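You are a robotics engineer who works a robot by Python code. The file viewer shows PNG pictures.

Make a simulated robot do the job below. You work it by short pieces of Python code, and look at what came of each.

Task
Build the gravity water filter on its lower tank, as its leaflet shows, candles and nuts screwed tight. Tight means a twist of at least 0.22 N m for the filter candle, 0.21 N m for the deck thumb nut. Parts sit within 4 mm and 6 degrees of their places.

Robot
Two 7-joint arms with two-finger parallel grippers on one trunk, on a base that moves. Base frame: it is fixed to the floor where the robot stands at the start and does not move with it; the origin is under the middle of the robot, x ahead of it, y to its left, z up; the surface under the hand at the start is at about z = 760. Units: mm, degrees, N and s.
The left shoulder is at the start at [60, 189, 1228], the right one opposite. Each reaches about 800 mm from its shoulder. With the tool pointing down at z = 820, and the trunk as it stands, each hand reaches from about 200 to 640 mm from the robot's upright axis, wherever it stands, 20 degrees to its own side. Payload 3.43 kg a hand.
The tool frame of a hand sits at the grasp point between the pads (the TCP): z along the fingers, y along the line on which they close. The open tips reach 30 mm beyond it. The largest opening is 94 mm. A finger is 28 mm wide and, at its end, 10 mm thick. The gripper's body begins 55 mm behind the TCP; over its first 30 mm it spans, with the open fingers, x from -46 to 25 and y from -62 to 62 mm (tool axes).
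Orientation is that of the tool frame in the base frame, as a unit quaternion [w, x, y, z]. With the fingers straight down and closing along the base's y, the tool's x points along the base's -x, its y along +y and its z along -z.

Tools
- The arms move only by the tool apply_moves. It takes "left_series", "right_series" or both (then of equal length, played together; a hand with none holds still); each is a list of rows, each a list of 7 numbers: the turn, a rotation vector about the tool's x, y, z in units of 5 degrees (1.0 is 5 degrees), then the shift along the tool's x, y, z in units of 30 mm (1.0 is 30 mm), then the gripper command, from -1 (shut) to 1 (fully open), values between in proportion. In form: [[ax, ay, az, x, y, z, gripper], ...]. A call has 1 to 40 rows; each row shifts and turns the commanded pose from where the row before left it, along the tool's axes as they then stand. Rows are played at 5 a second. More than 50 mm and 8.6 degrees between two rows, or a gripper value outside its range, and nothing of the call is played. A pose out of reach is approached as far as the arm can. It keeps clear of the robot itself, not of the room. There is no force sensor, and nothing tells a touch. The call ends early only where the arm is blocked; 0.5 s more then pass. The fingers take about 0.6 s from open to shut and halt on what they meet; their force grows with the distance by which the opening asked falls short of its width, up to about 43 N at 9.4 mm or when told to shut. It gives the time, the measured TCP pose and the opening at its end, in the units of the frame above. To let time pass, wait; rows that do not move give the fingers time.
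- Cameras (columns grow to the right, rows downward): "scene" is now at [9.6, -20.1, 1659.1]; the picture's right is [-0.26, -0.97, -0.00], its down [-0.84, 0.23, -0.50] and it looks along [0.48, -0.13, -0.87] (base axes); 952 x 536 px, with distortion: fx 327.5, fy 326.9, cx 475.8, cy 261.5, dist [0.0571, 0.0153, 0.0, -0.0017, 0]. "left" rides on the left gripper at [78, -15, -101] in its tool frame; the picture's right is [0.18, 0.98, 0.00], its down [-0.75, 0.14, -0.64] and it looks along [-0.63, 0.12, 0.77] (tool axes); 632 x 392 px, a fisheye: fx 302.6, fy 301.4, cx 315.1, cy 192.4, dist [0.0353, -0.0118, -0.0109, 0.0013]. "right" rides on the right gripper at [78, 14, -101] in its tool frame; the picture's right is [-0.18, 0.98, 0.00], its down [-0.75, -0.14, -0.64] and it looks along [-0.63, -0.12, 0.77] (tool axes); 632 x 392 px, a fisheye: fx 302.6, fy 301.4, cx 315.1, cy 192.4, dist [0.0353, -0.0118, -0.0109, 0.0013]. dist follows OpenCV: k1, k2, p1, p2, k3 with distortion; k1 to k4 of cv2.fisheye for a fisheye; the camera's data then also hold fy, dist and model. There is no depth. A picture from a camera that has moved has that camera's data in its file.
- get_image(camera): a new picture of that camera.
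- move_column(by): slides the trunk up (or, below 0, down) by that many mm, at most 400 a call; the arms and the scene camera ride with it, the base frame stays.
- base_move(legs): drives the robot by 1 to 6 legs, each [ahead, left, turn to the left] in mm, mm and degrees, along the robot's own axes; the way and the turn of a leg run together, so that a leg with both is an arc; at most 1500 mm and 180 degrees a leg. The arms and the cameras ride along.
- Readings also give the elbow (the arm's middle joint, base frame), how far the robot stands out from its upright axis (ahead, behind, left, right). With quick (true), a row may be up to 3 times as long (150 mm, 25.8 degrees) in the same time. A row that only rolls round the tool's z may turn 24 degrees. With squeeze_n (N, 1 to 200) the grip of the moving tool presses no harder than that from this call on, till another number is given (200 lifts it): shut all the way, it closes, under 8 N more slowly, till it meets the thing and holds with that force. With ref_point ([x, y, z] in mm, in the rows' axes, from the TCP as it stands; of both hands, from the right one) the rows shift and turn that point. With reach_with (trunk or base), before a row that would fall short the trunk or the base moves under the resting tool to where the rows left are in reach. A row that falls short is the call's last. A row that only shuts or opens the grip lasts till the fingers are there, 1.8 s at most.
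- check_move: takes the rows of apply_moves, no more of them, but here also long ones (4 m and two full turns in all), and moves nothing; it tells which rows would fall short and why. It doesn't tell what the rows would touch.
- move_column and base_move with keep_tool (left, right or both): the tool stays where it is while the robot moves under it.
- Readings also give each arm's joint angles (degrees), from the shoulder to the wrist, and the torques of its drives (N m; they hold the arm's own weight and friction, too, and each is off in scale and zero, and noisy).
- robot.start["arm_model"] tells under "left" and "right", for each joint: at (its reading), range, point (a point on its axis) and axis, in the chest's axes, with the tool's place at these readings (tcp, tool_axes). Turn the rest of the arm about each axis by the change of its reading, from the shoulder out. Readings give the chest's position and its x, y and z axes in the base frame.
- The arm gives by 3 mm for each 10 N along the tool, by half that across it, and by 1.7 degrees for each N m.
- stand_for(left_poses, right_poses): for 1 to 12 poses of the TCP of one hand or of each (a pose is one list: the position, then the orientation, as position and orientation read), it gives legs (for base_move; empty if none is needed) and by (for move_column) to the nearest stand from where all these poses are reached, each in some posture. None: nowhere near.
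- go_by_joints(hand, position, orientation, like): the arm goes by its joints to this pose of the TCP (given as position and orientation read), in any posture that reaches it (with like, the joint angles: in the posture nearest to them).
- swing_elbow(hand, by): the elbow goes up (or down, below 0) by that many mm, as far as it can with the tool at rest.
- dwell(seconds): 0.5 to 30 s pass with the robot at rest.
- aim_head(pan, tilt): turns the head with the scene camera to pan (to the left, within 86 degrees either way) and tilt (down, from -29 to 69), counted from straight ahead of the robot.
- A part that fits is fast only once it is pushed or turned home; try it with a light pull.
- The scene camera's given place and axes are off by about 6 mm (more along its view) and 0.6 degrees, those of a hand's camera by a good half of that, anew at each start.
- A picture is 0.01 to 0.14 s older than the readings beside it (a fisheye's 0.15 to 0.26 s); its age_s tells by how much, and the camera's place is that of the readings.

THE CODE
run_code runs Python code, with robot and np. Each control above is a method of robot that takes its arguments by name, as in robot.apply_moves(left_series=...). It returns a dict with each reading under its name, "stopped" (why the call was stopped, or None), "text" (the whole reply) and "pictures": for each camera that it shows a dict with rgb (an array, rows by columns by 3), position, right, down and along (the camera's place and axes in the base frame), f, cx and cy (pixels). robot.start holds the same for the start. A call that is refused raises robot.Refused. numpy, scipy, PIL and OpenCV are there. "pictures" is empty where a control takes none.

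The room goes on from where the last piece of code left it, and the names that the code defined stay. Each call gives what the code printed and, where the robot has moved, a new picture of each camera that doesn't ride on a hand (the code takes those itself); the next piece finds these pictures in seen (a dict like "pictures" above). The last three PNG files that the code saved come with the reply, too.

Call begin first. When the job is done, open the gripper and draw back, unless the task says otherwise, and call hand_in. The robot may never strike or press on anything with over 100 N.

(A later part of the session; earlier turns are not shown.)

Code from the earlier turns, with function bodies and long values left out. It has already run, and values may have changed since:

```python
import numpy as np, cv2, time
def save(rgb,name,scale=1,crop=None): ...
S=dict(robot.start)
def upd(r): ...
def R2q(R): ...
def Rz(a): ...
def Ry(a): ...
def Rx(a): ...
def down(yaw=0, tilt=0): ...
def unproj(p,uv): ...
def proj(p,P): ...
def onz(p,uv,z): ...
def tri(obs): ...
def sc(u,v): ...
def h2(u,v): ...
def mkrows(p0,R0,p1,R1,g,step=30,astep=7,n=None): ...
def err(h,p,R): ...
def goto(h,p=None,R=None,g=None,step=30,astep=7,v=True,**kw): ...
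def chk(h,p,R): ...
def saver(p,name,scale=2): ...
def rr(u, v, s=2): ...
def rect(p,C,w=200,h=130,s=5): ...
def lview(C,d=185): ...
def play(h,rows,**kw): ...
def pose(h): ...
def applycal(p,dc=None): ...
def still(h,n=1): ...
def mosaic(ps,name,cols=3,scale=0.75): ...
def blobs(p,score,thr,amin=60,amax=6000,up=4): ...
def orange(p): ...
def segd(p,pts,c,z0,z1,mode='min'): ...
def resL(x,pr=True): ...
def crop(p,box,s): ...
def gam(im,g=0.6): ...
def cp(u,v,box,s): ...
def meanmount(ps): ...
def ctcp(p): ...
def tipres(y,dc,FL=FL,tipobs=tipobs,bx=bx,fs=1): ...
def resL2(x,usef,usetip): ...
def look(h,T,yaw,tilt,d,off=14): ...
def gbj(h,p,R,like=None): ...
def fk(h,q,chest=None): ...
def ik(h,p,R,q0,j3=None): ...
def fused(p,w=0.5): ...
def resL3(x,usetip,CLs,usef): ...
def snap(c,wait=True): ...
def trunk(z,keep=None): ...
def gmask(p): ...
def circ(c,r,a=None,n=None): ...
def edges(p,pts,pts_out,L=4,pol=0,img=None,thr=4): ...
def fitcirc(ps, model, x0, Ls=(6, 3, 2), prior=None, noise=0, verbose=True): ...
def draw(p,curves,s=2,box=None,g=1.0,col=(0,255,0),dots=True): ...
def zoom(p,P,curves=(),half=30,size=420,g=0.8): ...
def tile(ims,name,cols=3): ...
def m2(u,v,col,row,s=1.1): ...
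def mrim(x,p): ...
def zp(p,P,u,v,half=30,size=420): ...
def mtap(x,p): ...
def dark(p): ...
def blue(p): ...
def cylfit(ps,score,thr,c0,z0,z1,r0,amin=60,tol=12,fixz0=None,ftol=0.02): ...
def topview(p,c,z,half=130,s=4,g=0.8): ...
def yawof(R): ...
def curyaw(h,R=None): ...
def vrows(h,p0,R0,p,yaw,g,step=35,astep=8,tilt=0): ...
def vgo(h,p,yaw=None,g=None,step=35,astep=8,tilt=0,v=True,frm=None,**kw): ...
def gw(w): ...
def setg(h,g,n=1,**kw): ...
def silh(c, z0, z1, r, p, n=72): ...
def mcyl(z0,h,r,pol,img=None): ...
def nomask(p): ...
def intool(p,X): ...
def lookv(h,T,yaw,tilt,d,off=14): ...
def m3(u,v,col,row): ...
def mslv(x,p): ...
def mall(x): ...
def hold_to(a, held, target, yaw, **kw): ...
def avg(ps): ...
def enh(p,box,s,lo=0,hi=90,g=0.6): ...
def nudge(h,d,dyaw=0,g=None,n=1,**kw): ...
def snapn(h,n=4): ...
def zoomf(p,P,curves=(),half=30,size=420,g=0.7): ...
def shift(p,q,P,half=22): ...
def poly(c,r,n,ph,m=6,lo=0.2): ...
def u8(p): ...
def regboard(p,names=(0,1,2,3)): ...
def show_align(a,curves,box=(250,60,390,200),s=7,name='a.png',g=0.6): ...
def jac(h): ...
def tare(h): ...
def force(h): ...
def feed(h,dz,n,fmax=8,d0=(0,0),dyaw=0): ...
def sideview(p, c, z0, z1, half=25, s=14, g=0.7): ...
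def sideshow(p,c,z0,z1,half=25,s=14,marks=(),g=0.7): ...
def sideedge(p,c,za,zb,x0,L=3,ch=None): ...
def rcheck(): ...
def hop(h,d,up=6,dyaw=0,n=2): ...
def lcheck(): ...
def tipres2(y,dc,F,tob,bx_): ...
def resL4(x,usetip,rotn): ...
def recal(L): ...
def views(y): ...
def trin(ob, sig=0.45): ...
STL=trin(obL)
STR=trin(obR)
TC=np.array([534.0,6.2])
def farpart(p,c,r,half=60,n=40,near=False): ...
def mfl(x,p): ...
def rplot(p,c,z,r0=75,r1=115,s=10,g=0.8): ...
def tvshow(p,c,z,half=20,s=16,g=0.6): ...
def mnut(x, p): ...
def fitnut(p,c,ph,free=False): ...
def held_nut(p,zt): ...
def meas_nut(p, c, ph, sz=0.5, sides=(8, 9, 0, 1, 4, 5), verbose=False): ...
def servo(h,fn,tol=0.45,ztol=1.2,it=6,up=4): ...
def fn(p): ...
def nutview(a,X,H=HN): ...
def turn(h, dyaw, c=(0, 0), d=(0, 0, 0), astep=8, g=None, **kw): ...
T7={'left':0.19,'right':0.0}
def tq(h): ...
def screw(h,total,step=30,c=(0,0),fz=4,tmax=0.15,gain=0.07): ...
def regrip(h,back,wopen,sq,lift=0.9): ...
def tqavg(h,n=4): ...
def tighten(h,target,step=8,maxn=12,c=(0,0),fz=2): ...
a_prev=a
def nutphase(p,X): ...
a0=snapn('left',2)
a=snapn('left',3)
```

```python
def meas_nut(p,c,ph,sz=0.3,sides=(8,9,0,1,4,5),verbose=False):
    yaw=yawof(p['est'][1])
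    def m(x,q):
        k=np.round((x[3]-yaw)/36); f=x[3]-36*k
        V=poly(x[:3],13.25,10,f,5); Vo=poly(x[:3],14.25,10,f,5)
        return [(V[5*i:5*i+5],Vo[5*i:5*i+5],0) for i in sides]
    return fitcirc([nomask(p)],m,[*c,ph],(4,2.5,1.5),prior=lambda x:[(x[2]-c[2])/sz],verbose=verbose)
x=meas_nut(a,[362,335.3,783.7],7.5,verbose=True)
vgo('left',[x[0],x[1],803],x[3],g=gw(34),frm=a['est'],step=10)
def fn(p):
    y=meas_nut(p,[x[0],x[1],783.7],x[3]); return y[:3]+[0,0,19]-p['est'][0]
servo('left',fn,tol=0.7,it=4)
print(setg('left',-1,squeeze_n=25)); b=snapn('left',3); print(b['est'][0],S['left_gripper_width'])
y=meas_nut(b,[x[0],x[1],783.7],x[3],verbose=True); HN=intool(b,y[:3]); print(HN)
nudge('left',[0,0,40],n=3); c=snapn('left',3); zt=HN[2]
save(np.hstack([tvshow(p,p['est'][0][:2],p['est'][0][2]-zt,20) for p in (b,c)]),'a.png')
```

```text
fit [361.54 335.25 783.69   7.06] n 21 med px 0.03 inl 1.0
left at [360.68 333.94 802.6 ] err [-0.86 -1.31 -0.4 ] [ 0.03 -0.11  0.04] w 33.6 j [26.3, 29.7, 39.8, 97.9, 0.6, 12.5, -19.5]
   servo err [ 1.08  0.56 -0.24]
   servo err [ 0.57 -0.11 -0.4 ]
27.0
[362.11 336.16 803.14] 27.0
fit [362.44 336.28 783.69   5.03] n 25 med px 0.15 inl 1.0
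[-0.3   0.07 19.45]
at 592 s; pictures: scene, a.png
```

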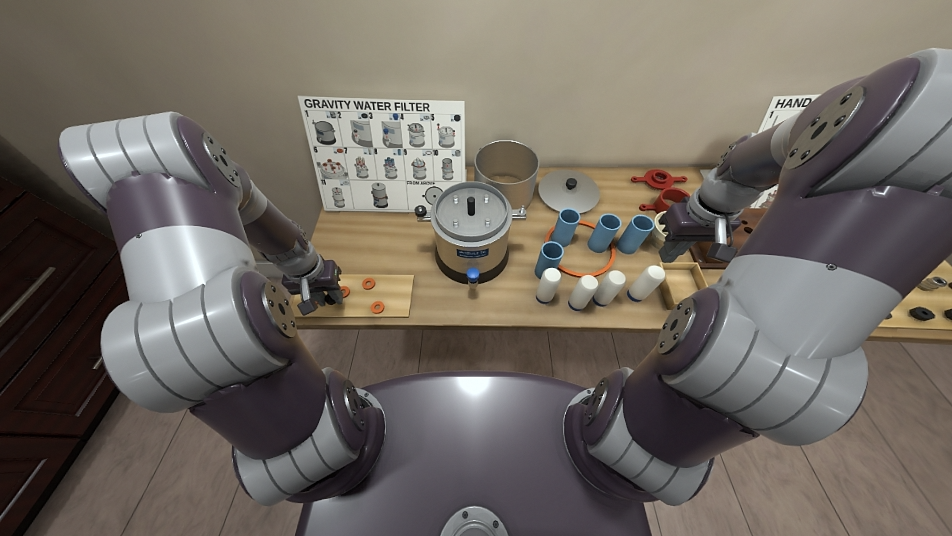

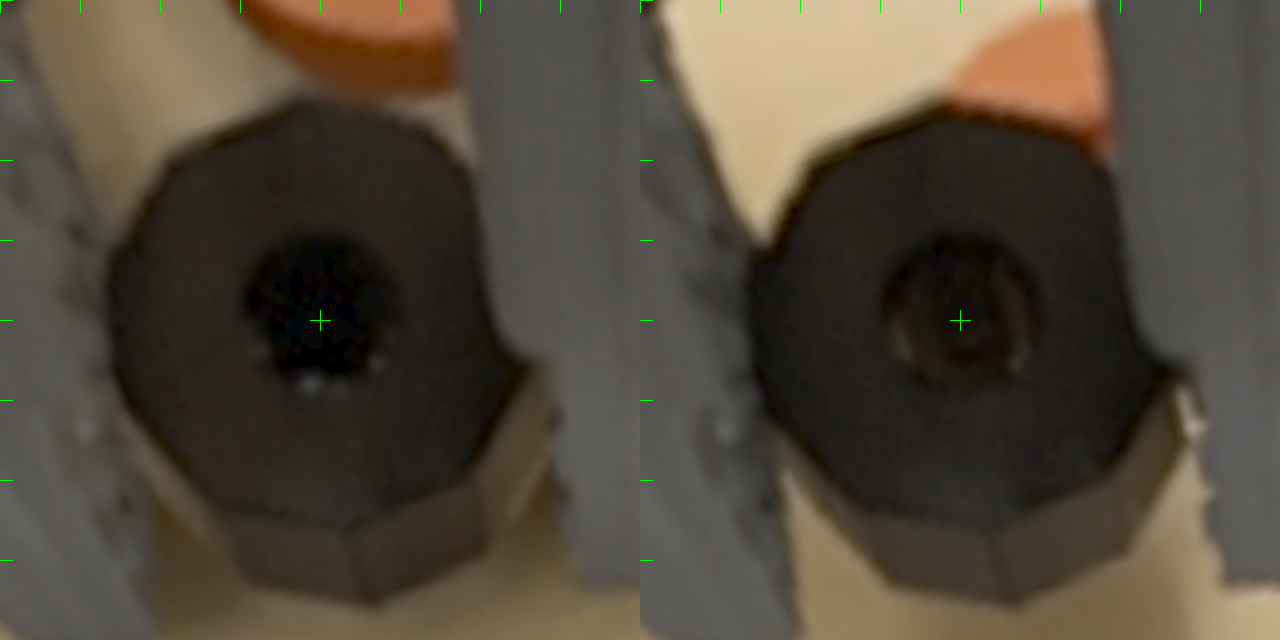

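```python
HN=np.array([-0.3,0.07,19.3]); HNb=HN+[0,0,16]
def ikt(h,p,yaw,tz,j3=10):
    dz=tz-S['chest position'][2]; q,e=ik(h,np.array(p,float)-[0,0,dz],down(yaw),[0,50,j3,80,0,35,0],j3); return q,round(e,2)
for tz in (1250,1280,1310):
    print(tz,ikt('left',[537,-114,962],0,tz),ikt('left',[537,-114,1020],0,tz))
vgo('left',[420,300,880],0,v=False)
trunk(1290)
vgo('left',[520,0,1045],60,v=False)
a=snap('left'); hold_to(a,HNb,[STR[0],STR[1],985],100,step=25)
a=snap('left'); hold_to(a,HNb,[STR[0],STR[1],956],125,step=15)
a=snapn('left',3); save(nutview(a,STR,HN),'b.png')
```

```text
1250 (array([-32.46,  81.69, -10.18,  52.84,  -0.07,  55.  ,  32.68]), np.float64(1.7)) (array([-32.47,  73.16, -11.56,  61.23,  -0.07,  55.  ,  32.68]), np.float64(5.57))
1280 (array([-32.46,  86.08,  -8.76,  47.35,  -0.07,  55.  ,  32.68]), np.float64(0.9)) (array([-32.47,  77.6 , -11.09,  57.24,  -0.07,  55.  ,  32.68]), np.float64(3.21))
1310 (array([-32.46,  91.66,  -9.18,  42.16,  -0.07,  55.  ,  32.67]), np.float64(0.97)) (array([-32.46,  81.98, -10.09,  52.5 ,  -0.07,  55.  ,  32.68]), np.float64(1.62))
trunk 1287.3 None [ 419.08  300.12 1066.3 ] [ 379.39 -380.3  1186.4 ]
!!STOPPED None ['left hand out of reach, approached as far as the arm can: row 6 (row 6: joint 6 at its end (1 is at the shoulder); short by 9.0 mm and 3.0 degrees)']
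left at [ 534.41 -106.35 1022.1 ] err [-2.48  7.7   1.8 ] [-0.36  0.07 -2.81] w 27.0 j [-31.5, 71.5, 1.2, 51.5, 0.3, 55.7, 128.6]
Traceback (most recent call last):
  File "code99", line 10, in <module>
    a=snap('left'); hold_to(a,HNb,[STR[0],STR[1],985],100,step=25)
                    ~~~~~~~^^^^^^^^^^^^^^^^^^^^^^^^^^^^^^^^^^^^^^^
  File "code41", line 10, in hold_to
    h=a['cam']; return vgo(h,np.array(target,float)-down(yaw)@np.array(held,float),yaw,frm=a['est'],**kw)
                       ~~~^^^^^^^^^^^^^^^^^^^^^^^^^^^^^^^^^^^^^^^^^^^^^^^^^^^^^^^^^^^^^^^^^^^^^^^^^^^^^^^
  File "code32", line 20, in vgo
    if r.get('bad'): raise RuntimeError('move fell short')
                     ^^^^^^^^^^^^^^^^^^^^^^^^^^^^^^^^^^^^^
RuntimeError: move fell short
at 601 s; pictures: scene
```

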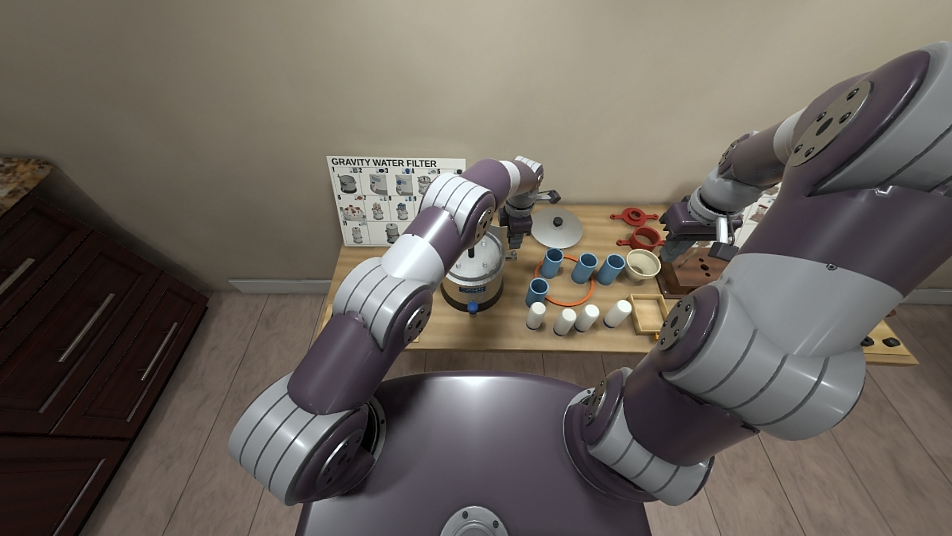

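```python
vgo('left',[520,-40,1040],100,v=False)
r=upd(robot.base_move(legs=[[0,0,-14]],keep_tool='left')); print(r['stopped'],r['robot x, y, heading'],pose('left')[0],S['left_joint angles'])
def hd(): return S['robot x, y, heading'][2]+21
def curyaw(h,R=None):
    q=S[h+'_joint angles']; g=(q[0]+q[6]+q[4]*np.cos(np.radians(q[5])))*(1 if h=='left' else -1)+hd()
    y=yawof(pose(h)[1] if R is None else R); return y+360*np.round((g-y)/360)
print(ikt('left',[537,-114,962],0,1287),ikt('left',[537,-114,1020],0,1287))
a=snap('left'); hold_to(a,HNb,[STR[0],STR[1],985],40,step=25)
a1=snapn('left',3); save(nutview(a1,STR,HN),'a.png')
hold_to(a1,HNb,[STR[0],STR[1],957],125,step=15)
a=snapn('left',3); save(nutview(a,STR,HN),'b.png')
```

```text
None [-0.6, -2.6, -35.0] [ 520.11  -40.07 1040.3 ] [-12.2, 48.1, 11.5, 83.6, 0.0, 36.7, 126.2]
(array([-19.06,  68.12,  10.  ,  59.93,  -0.03,  41.92,  33.33]), np.float64(0.0)) (array([-19.07,  59.89,  10.  ,  64.33,  -0.03,  45.76,  33.33]), np.float64(0.0))
left at [ 537.14 -114.3  1021.5 ] err [ 0.55 -0.29  1.2 ] [-0.06  0.1   0.11] w 27.0 j [-18.8, 60.5, 7.1, 67.5, 0.1, 44.8, 73.0]
nut [ 536.91 -113.86 1002.56] off [ 0.14 -0.1 ] t [ 0.76 -0.65  0.  ] off t 0.17093640204905963
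left at [ 537.63 -113.9   991.9 ] err [ 0.63  0.07 -0.4 ] [-0.03 -0.11 -0.19] w 27.0 j [-18.8, 63.8, 8.7, 64.7, 0.0, 42.6, 157.8]
nut [ 536.24 -114.26  972.19] off [-0.53 -0.49] t [0.72 0.69 0.  ] off t -0.724672469886696
at 611 s; pictures: scene, a.png, b.png
```

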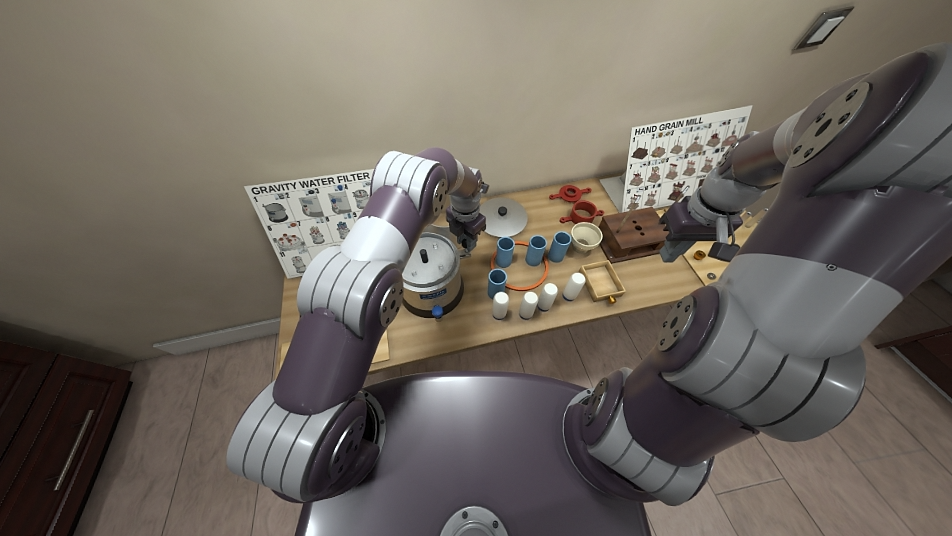

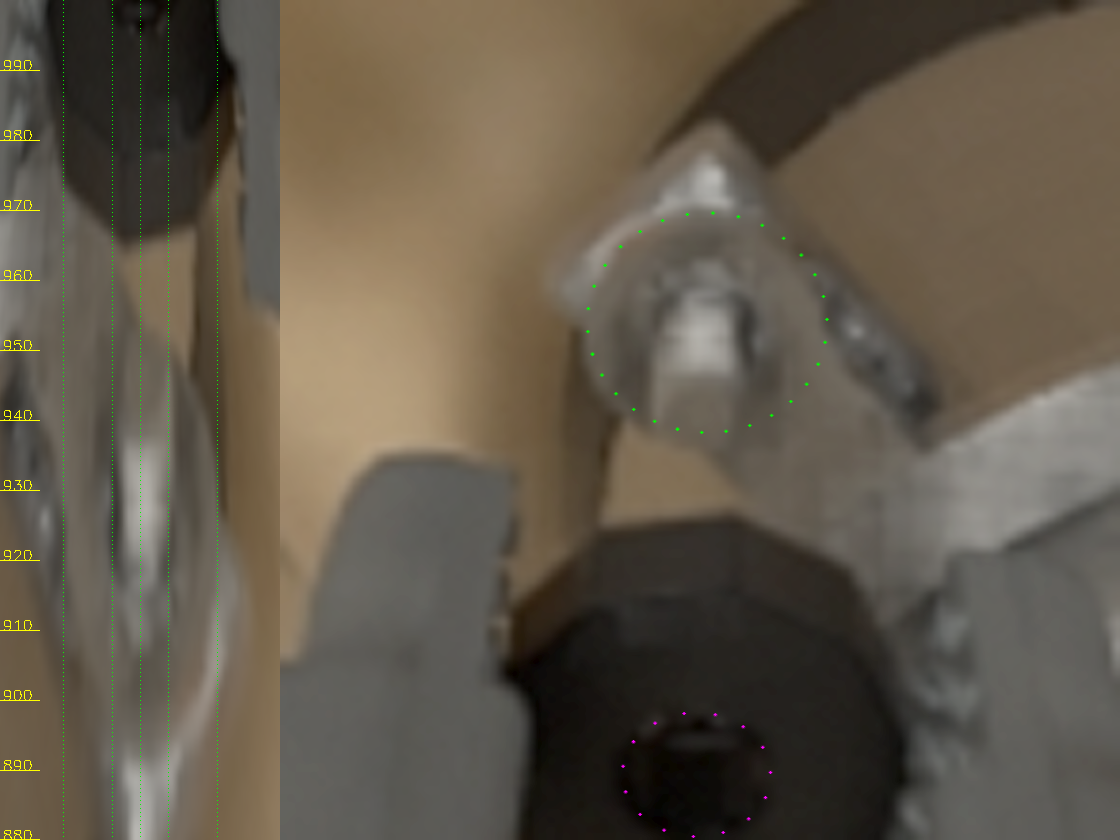

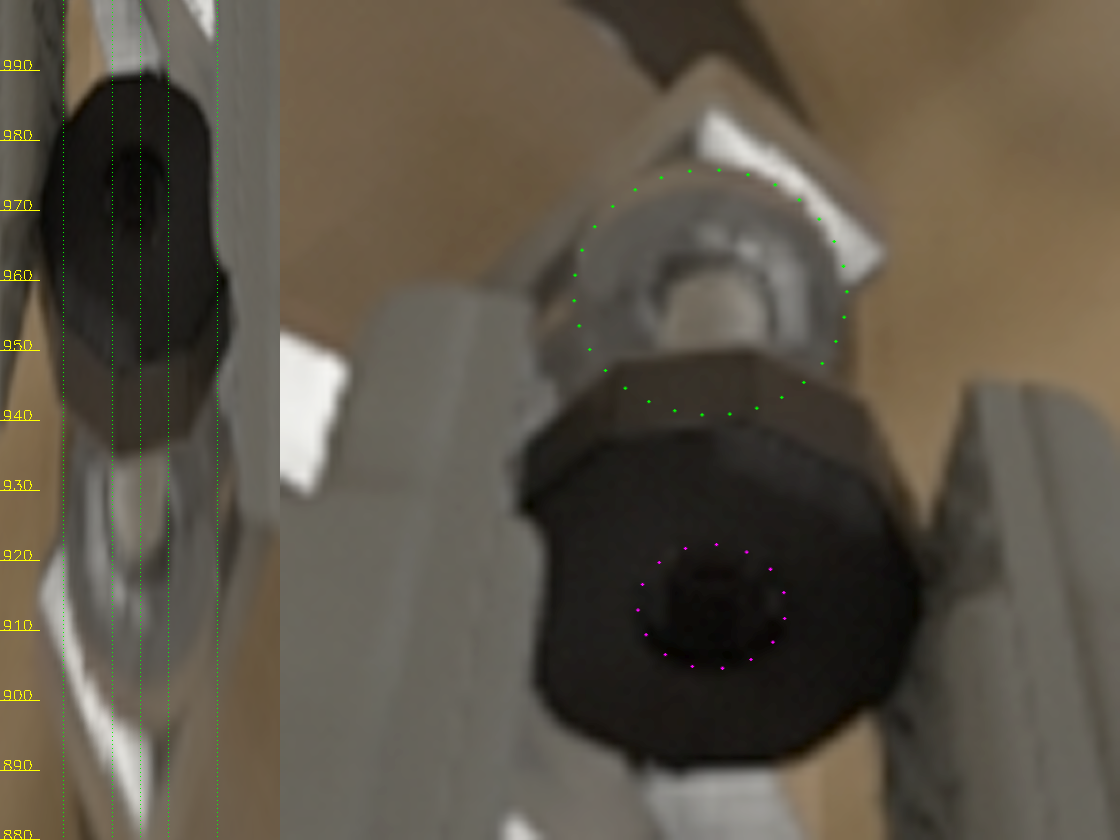

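```python
turn('left',-90,(HN[0],HN[1]),d=(0,0.5,-4),astep=15); a1=snapn('left',3); v1=nutview(a1,STR,HN)
turn('left',90,(HN[0],HN[1]),astep=15); a=snapn('left',3); v2=nutview(a,STR,HN)
save(v1,'a.png'); save(v2,'b.png')
```

```text
nut [ 536.5  -112.86  968.71] off [-0.27  0.9 ] t [ 0.69 -0.73  0.  ] off t -0.8420074519625151
nut [ 536.55 -112.67  967.79] off [-0.22  1.1 ] t [0.71 0.7  0.  ] off t 0.610605971222133
at 615 s; pictures: scene, a.png, b.png
```

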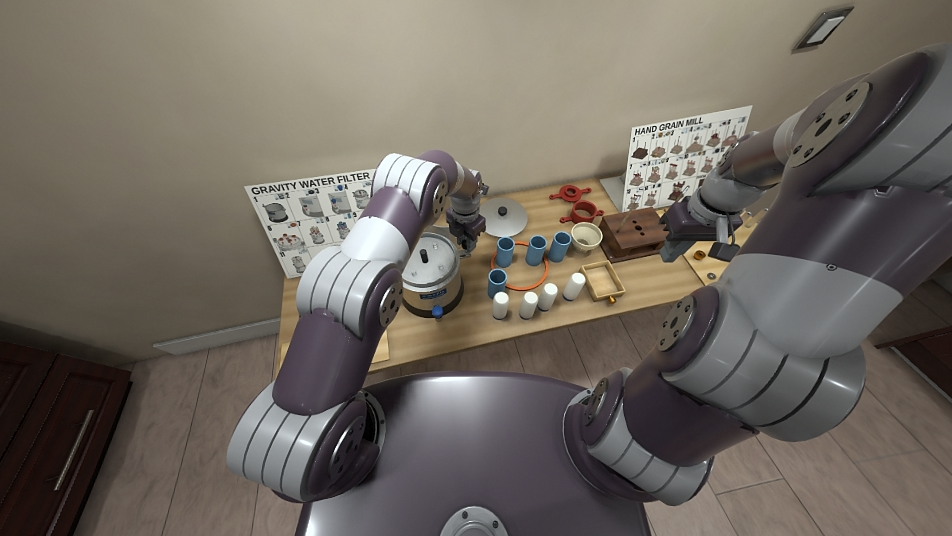

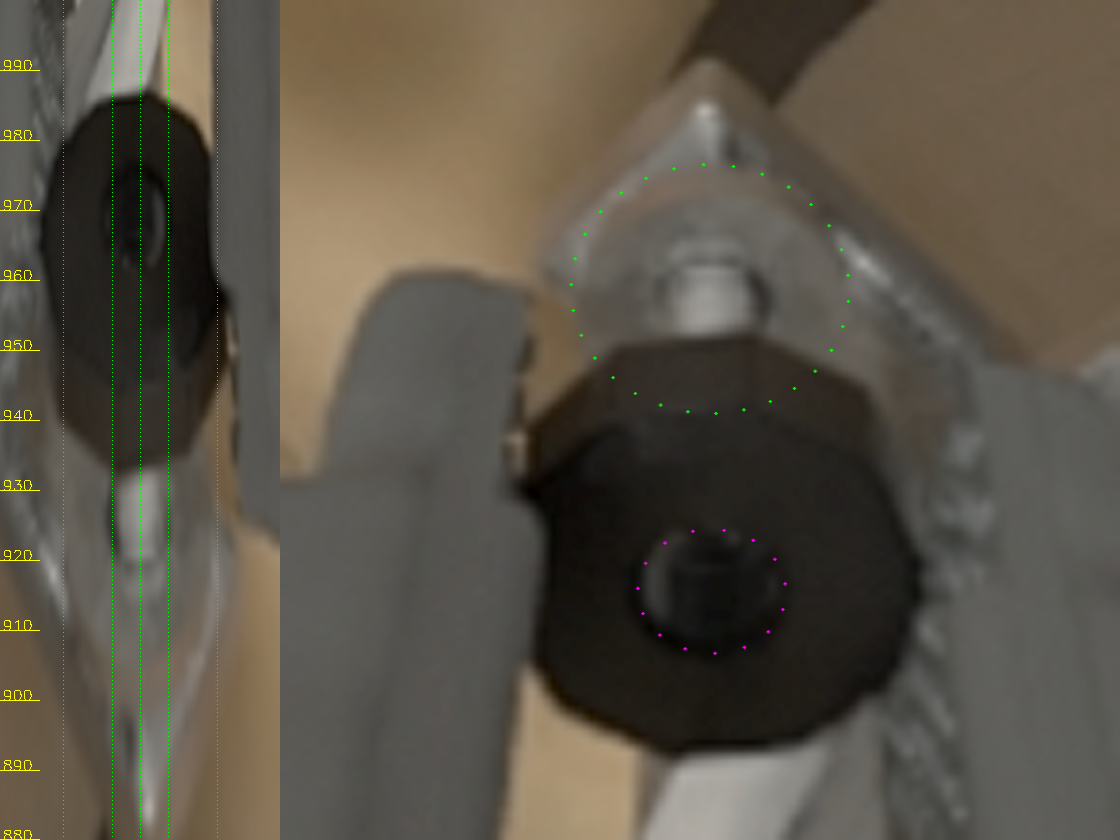

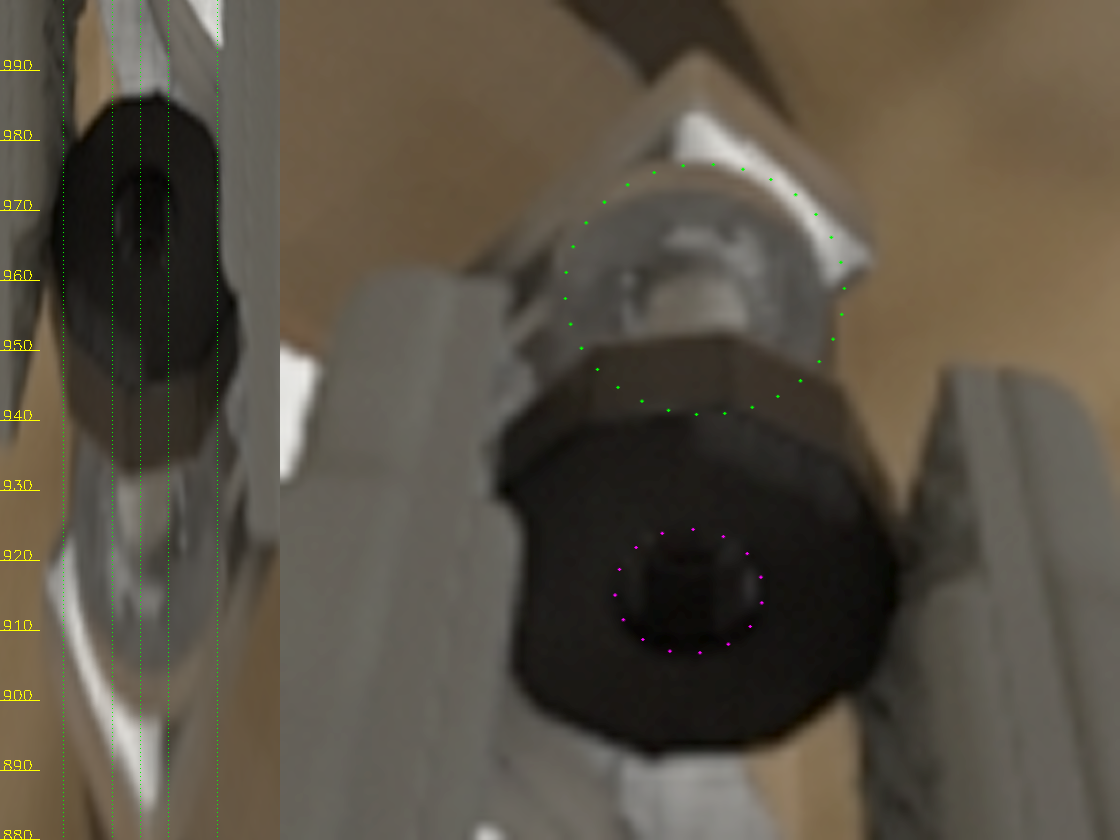

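```python
tare('left'); feed('left',1.5,18,4,(0.3,-0.3))
a=snapn('left',3); save(nutview(a,STR,HN),'a.png')
```

```text
[ 538.52 -113.45  985.3 ] F [-0.28  0.09  1.08]
   [ 536.75 -112.73  984.1 ] F [-0.08  0.28  0.35]
   [ 538.27 -112.79  982.1 ] F [-0.36  0.36  0.75]
   [ 538.35 -112.44  981.7 ] F [-0.46  0.21  1.24]
   [ 538.01 -114.07  980.7 ] F [ 0.04 -0.31  0.17]
   [ 538.5  -112.81  979.4 ] F [-0.36  0.29  0.81]
   [ 538.45 -113.26  977.5 ] F [-0.38 -0.09  0.15]
   [ 537.81 -112.97  975.  ] F [-0.41  0.14  0.44]
   [ 537.96 -113.66  975.2 ] F [-0.26  0.09  0.27]
   [ 536.63 -114.92  973.8 ] F [-0.54 -0.04  0.72]
   [ 538.01 -113.22  971.5 ] F [-0.4   0.02  0.88]
   [ 537.48 -113.52  970.3 ] F [-0.42  0.03  0.45]
   [ 539.21 -113.83  969.4 ] F [-0.13  0.24  0.21]
   [ 539.26 -115.09  966.9 ] F [-0.46  0.16  1.12]
   [ 537.83 -114.14  965.5 ] F [ 1.66 -0.77  1.1 ]
   [ 537.83 -114.14  965.5 ] F [ 2.3  -0.63  2.77]
   [ 537.83 -114.14  965.5 ] F [ 1.8  -0.1   7.63]
nut [ 536.99 -113.79  946.58] off [ 0.23 -0.02] t [0.72 0.7  0.  ] off t 0.14617176298073312
at 626 s; pictures: scene, a.png
```

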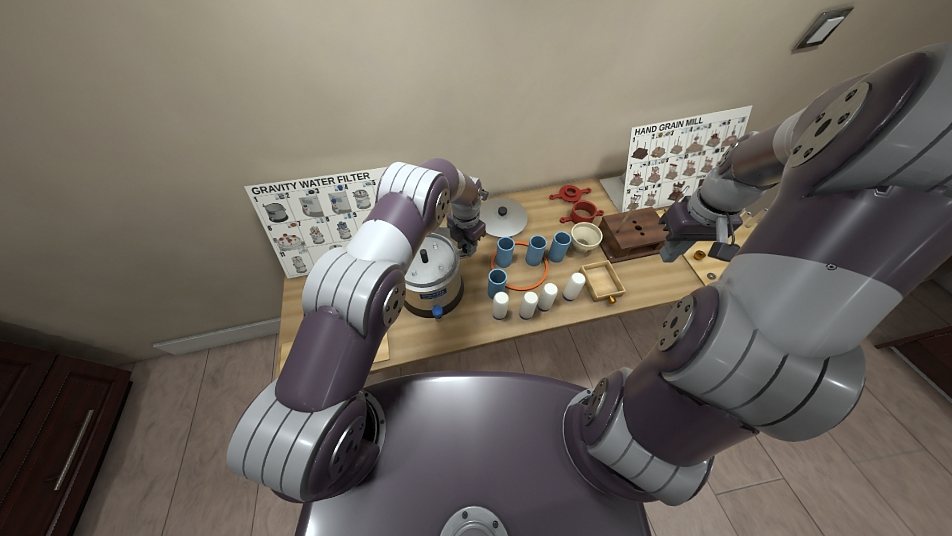

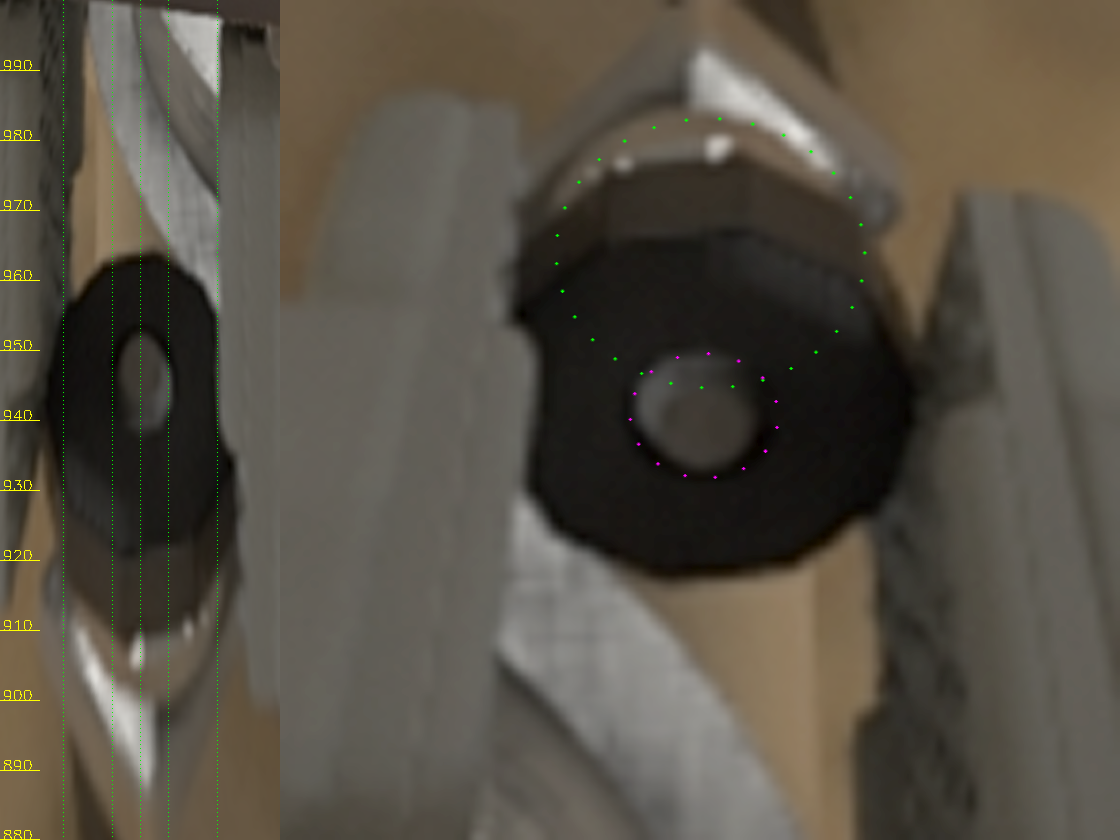

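```python
nudge('left',[0,0,1.2])
vgo('right',[500,-350,1050],0,v=False)
vgo('right',[540,-320,950],0)
r1=snapn('right',4)
save(np.hstack([sideshow(r1,STR,890,975,30,11,(-4,0,4),g=0.8),zoomf(r1,[534,-60,925],[circ([*TC,925],97.5),circ([*STR[:2],925],11)[::4]],half=85,size=935,g=0.8)]),'a.png')
```

```text
right at [ 540.21 -320.71  949.3 ] err [ 0.21 -0.71 -0.7 ] [ 0.11  0.02 -0.09] w 0.1 j [-1.2, 76.2, 5.9, 50.0, 0.0, 47.8, -12.9]
at 630 s; pictures: scene, a.png
```

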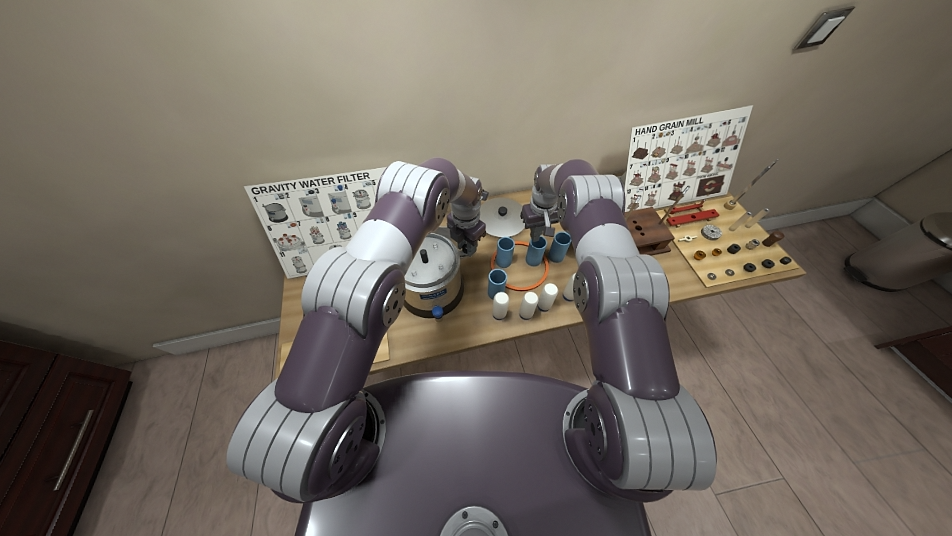

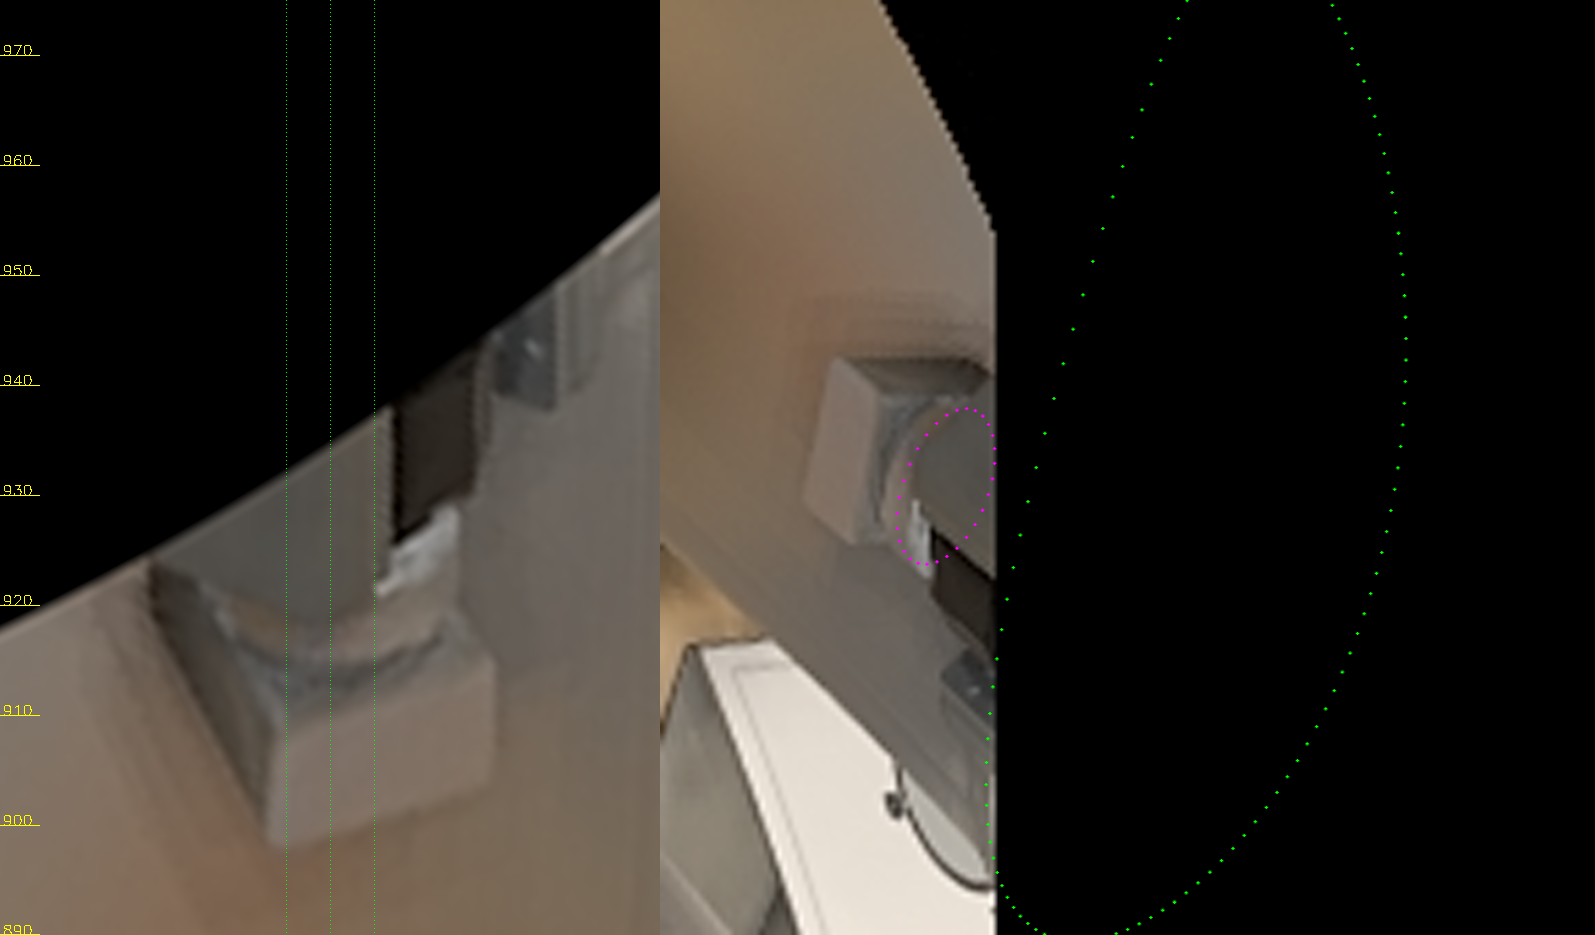

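```python
vgo('right',[520,-310,945],22)
r1=snapn('right',4)
save(np.hstack([sideshow(r1,STR,890,975,30,11,(-4,0,4),g=0.8),zoomf(r1,[534,-60,925],[circ([*TC,925],97.5),circ([*STR[:2],925],11)[::4]],half=85,size=935,g=0.8)]),'a.png')
d=STR-r1['position']; print(d, d[2]/np.hypot(*d[:2]))
```

```text
right at [ 520.31 -310.99  945.3 ] err [ 0.31 -0.99  0.3 ] [-0.06 -0.15  0.03] w 0.1 j [-1.7, 70.5, 10.3, 57.4, -0.1, 41.4, -34.5]
[  95.26  216.71 -107.22] -0.4529513566603456
at 632 s; pictures: scene, a.png
```

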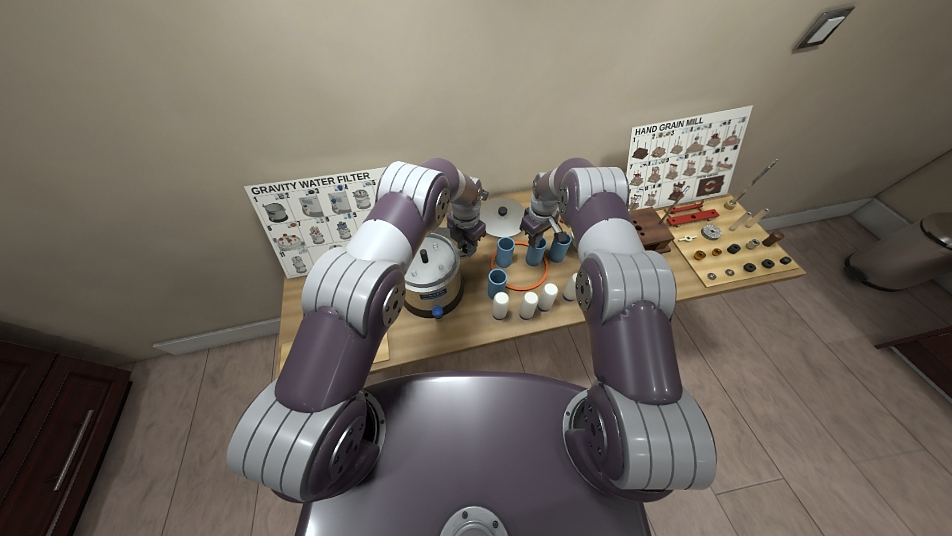

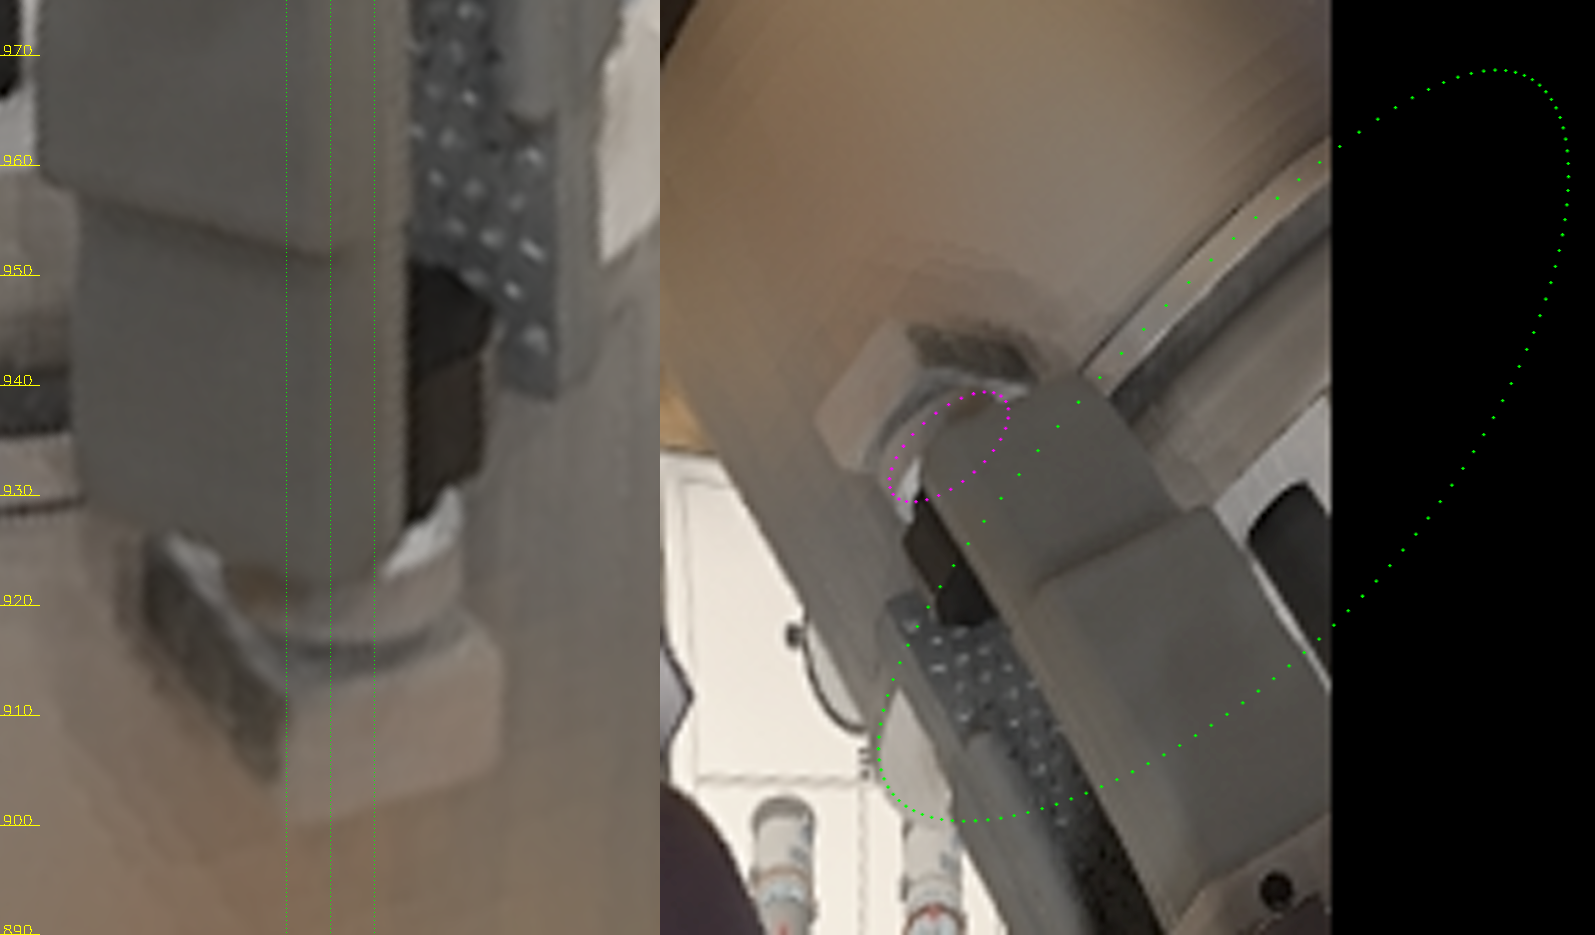

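```python
vgo('right',[515,-335,950],22,v=False)
print(force('left'))
def screw(h,total,step=30,c=(0,0),fz=4,tmax=0.15,gain=0.07,quiet=True):
    done=0;log=[];res='done'
    while done<total:
        F=force(h); j7=S[h+'_joint angles'][6]
        room=(j7+165) if h=='left' else (165-j7)
        s=min(step,total-done,room)
        if s<2: res='end'; break
        d=np.r_[np.clip(F[:2]*gain,-.5,.5),np.clip((F[2]-fz)*0.2,-1.2,1.2)]
        r=turn(h,-s,c,d); done+=s; CUM[h]+=s
        log.append([CUM[h],pose(h)[0][2],*force(h),tq(h),S[h+'_gripper_width']])
        if r.get('bad'): res='bad'; break
        if tq(h)>tmax: res='tight'; break
    if log:
        L=np.array(log); print(' cum %.0f..%.0f z %.1f..%.1f'%(L[0,0],L[-1,0],L[0,1],L[-1,1]),'maxF',np.abs(L[:,2:5]).max(0),'w',L[0,6],L[-1,6],res); print('   tq',L[:,5])
    return res
CUM={'left':0,'right':0}
res=screw('left',340,20,(-0.2,0),fz=3,tmax=0.2)
for k in range(2):
    if res=='tight': break
    regrip('left',324,34,30)
    res=screw('left',330,20,(0,0),fz=2.5,tmax=0.2)
r1=snapn('right',4)
save(sideshow(r1,STR,890,975,30,11,(-4,0,4),g=0.8),'a.png')
```

```text
[ 1.39 -1.29  4.09]
 cum 20..323 z 965.4..963.9 maxF [2.33 2.34 4.51] w 27.0 27.0 end
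   tq [-0.01  0.01  0.04  0.07  0.    0.02  0.01 -0.06 -0.01  0.03 -0.05  0.   -0.01 -0.02  0.07 -0.08 -0.03]
regrip w 26.8 [ 539.09 -114.08  964.3 ] F [-1.66 -0.21  0.96] j7 159.4 t7 0.16 0.16
 cum 343..646 z 964.2..963.4 maxF [3.86 3.02 3.93] w 26.8 26.7 end
   tq [-0.04 -0.03  0.05 -0.06 -0.04  0.01 -0.04  0.04 -0.09 -0.01 -0.06 -0.04  0.   -0.02  0.   -0.01  0.  ]
regrip w 26.3 [ 538.02 -113.53  965.2 ] F [-0.01  1.15  0.16] j7 159.4 t7 0.14 0.23
 cum 666..970 z 965.1..963.7 maxF [2.9  2.44 3.96] w 26.3 26.3 end
   tq [-0.01  0.05 -0.02  0.02  0.04  0.03  0.08  0.07  0.08  0.11  0.09  0.11  0.   -0.03  0.06  0.07  0.09]
at 689 s; pictures: scene, a.png
```

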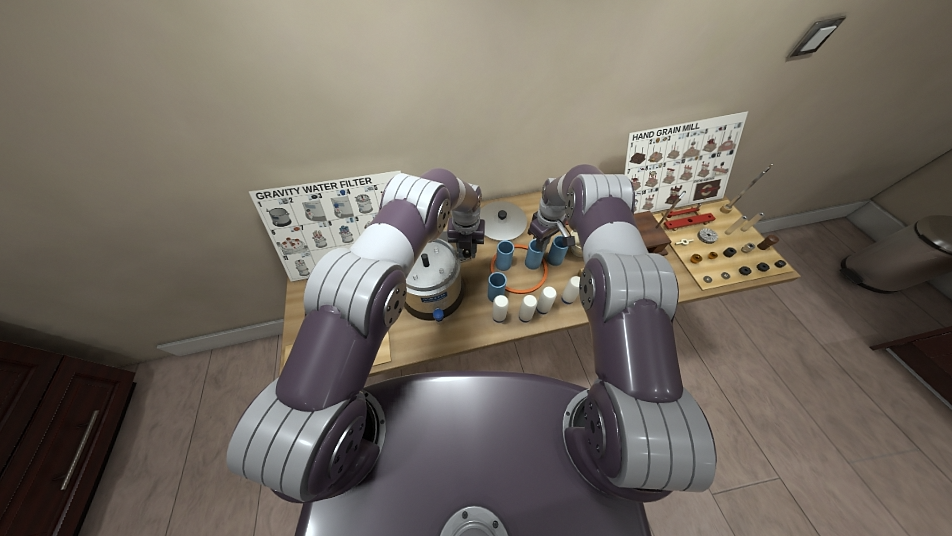

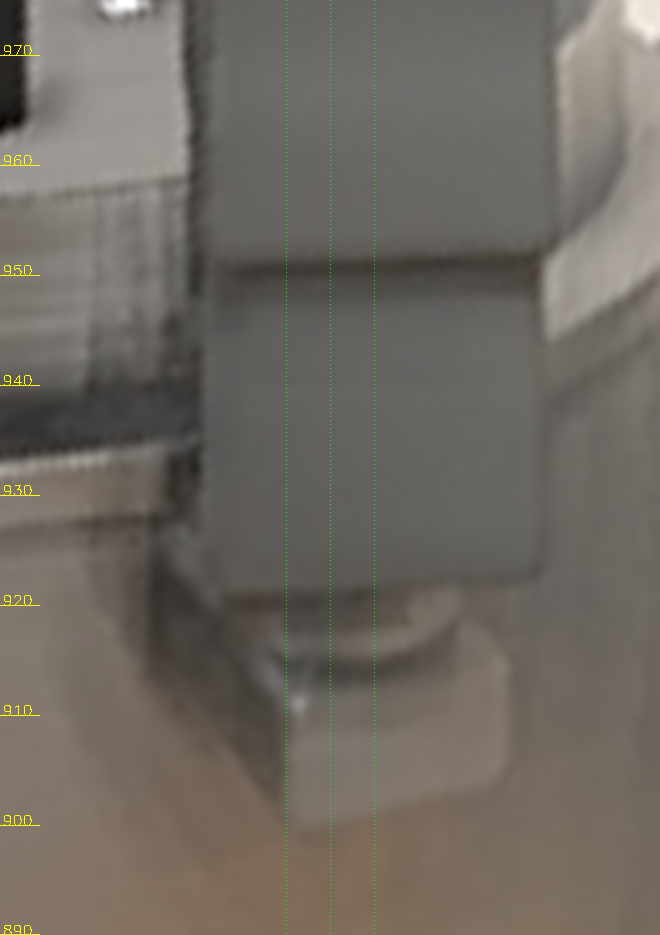

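```python
def regrip(h,back,wopen,sq,z=None):
    F=force(h); nudge(h,[F[0]*.1,F[1]*.1,np.clip(F[2]*0.3,-1,2)])
    zs=pose(h)[0][2]
    setg(h,gw(wopen),squeeze_n=200)
    dz=0 if z is None else z-(zs+pose(h)[0][2])/2
    r=turn(h,back,astep=20,d=(0,0,float(np.clip(dz,-4,3)))); tare(h); t0=S[h+'_joint torques'][6]
    w=setg(h,-1,squeeze_n=sq); print('regrip w',w,pose(h)[0],'F',force(h),'j7',S[h+'_joint angles'][6],'t7',t0,S[h+'_joint torques'][6])
regrip('left',324,34,35,961.5)
res=screw('left',330,20,(0,0),fz=2.5,tmax=0.3)
r1=snapn('right',4); im1=sideshow(r1,STR,890,975,30,11,(-4,0,4),g=0.8)
if res!='tight':
    regrip('left',324,34,200,960.5)
    res=screw('left',330,15,(0,0),fz=2.5,tmax=0.3)
r1=snapn('right',4)
save(np.hstack([im1,sideshow(r1,STR,890,975,30,11,(-4,0,4),g=0.8)]),'a.png')
```

```text
regrip w 26.3 [ 535.82 -112.55  963.1 ] F [ 0.05 -1.27  0.42] j7 159.3 t7 0.16 0.19
 cum 990..1295 z 963.1..961.8 maxF [2.21 2.72 3.38] w 26.3 26.3 end
   tq [0.07 0.1  0.05 0.06 0.06 0.   0.05 0.   0.13 0.08 0.08 0.08 0.11 0.08 0.11 0.06 0.11]
regrip w 26.4 [ 538.54 -113.76  959.6 ] F [ 0.37  0.36 -0.35] j7 159.2 t7 0.16 0.1
 cum 1310..1445 z 959.5..958.6 maxF [2.03 2.12 3.56] w 26.4 26.5 tight
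   tq [0.1  0.15 0.16 0.12 0.12 0.17 0.13 0.18 0.26 0.43]
at 724 s; pictures: scene, a.png
```

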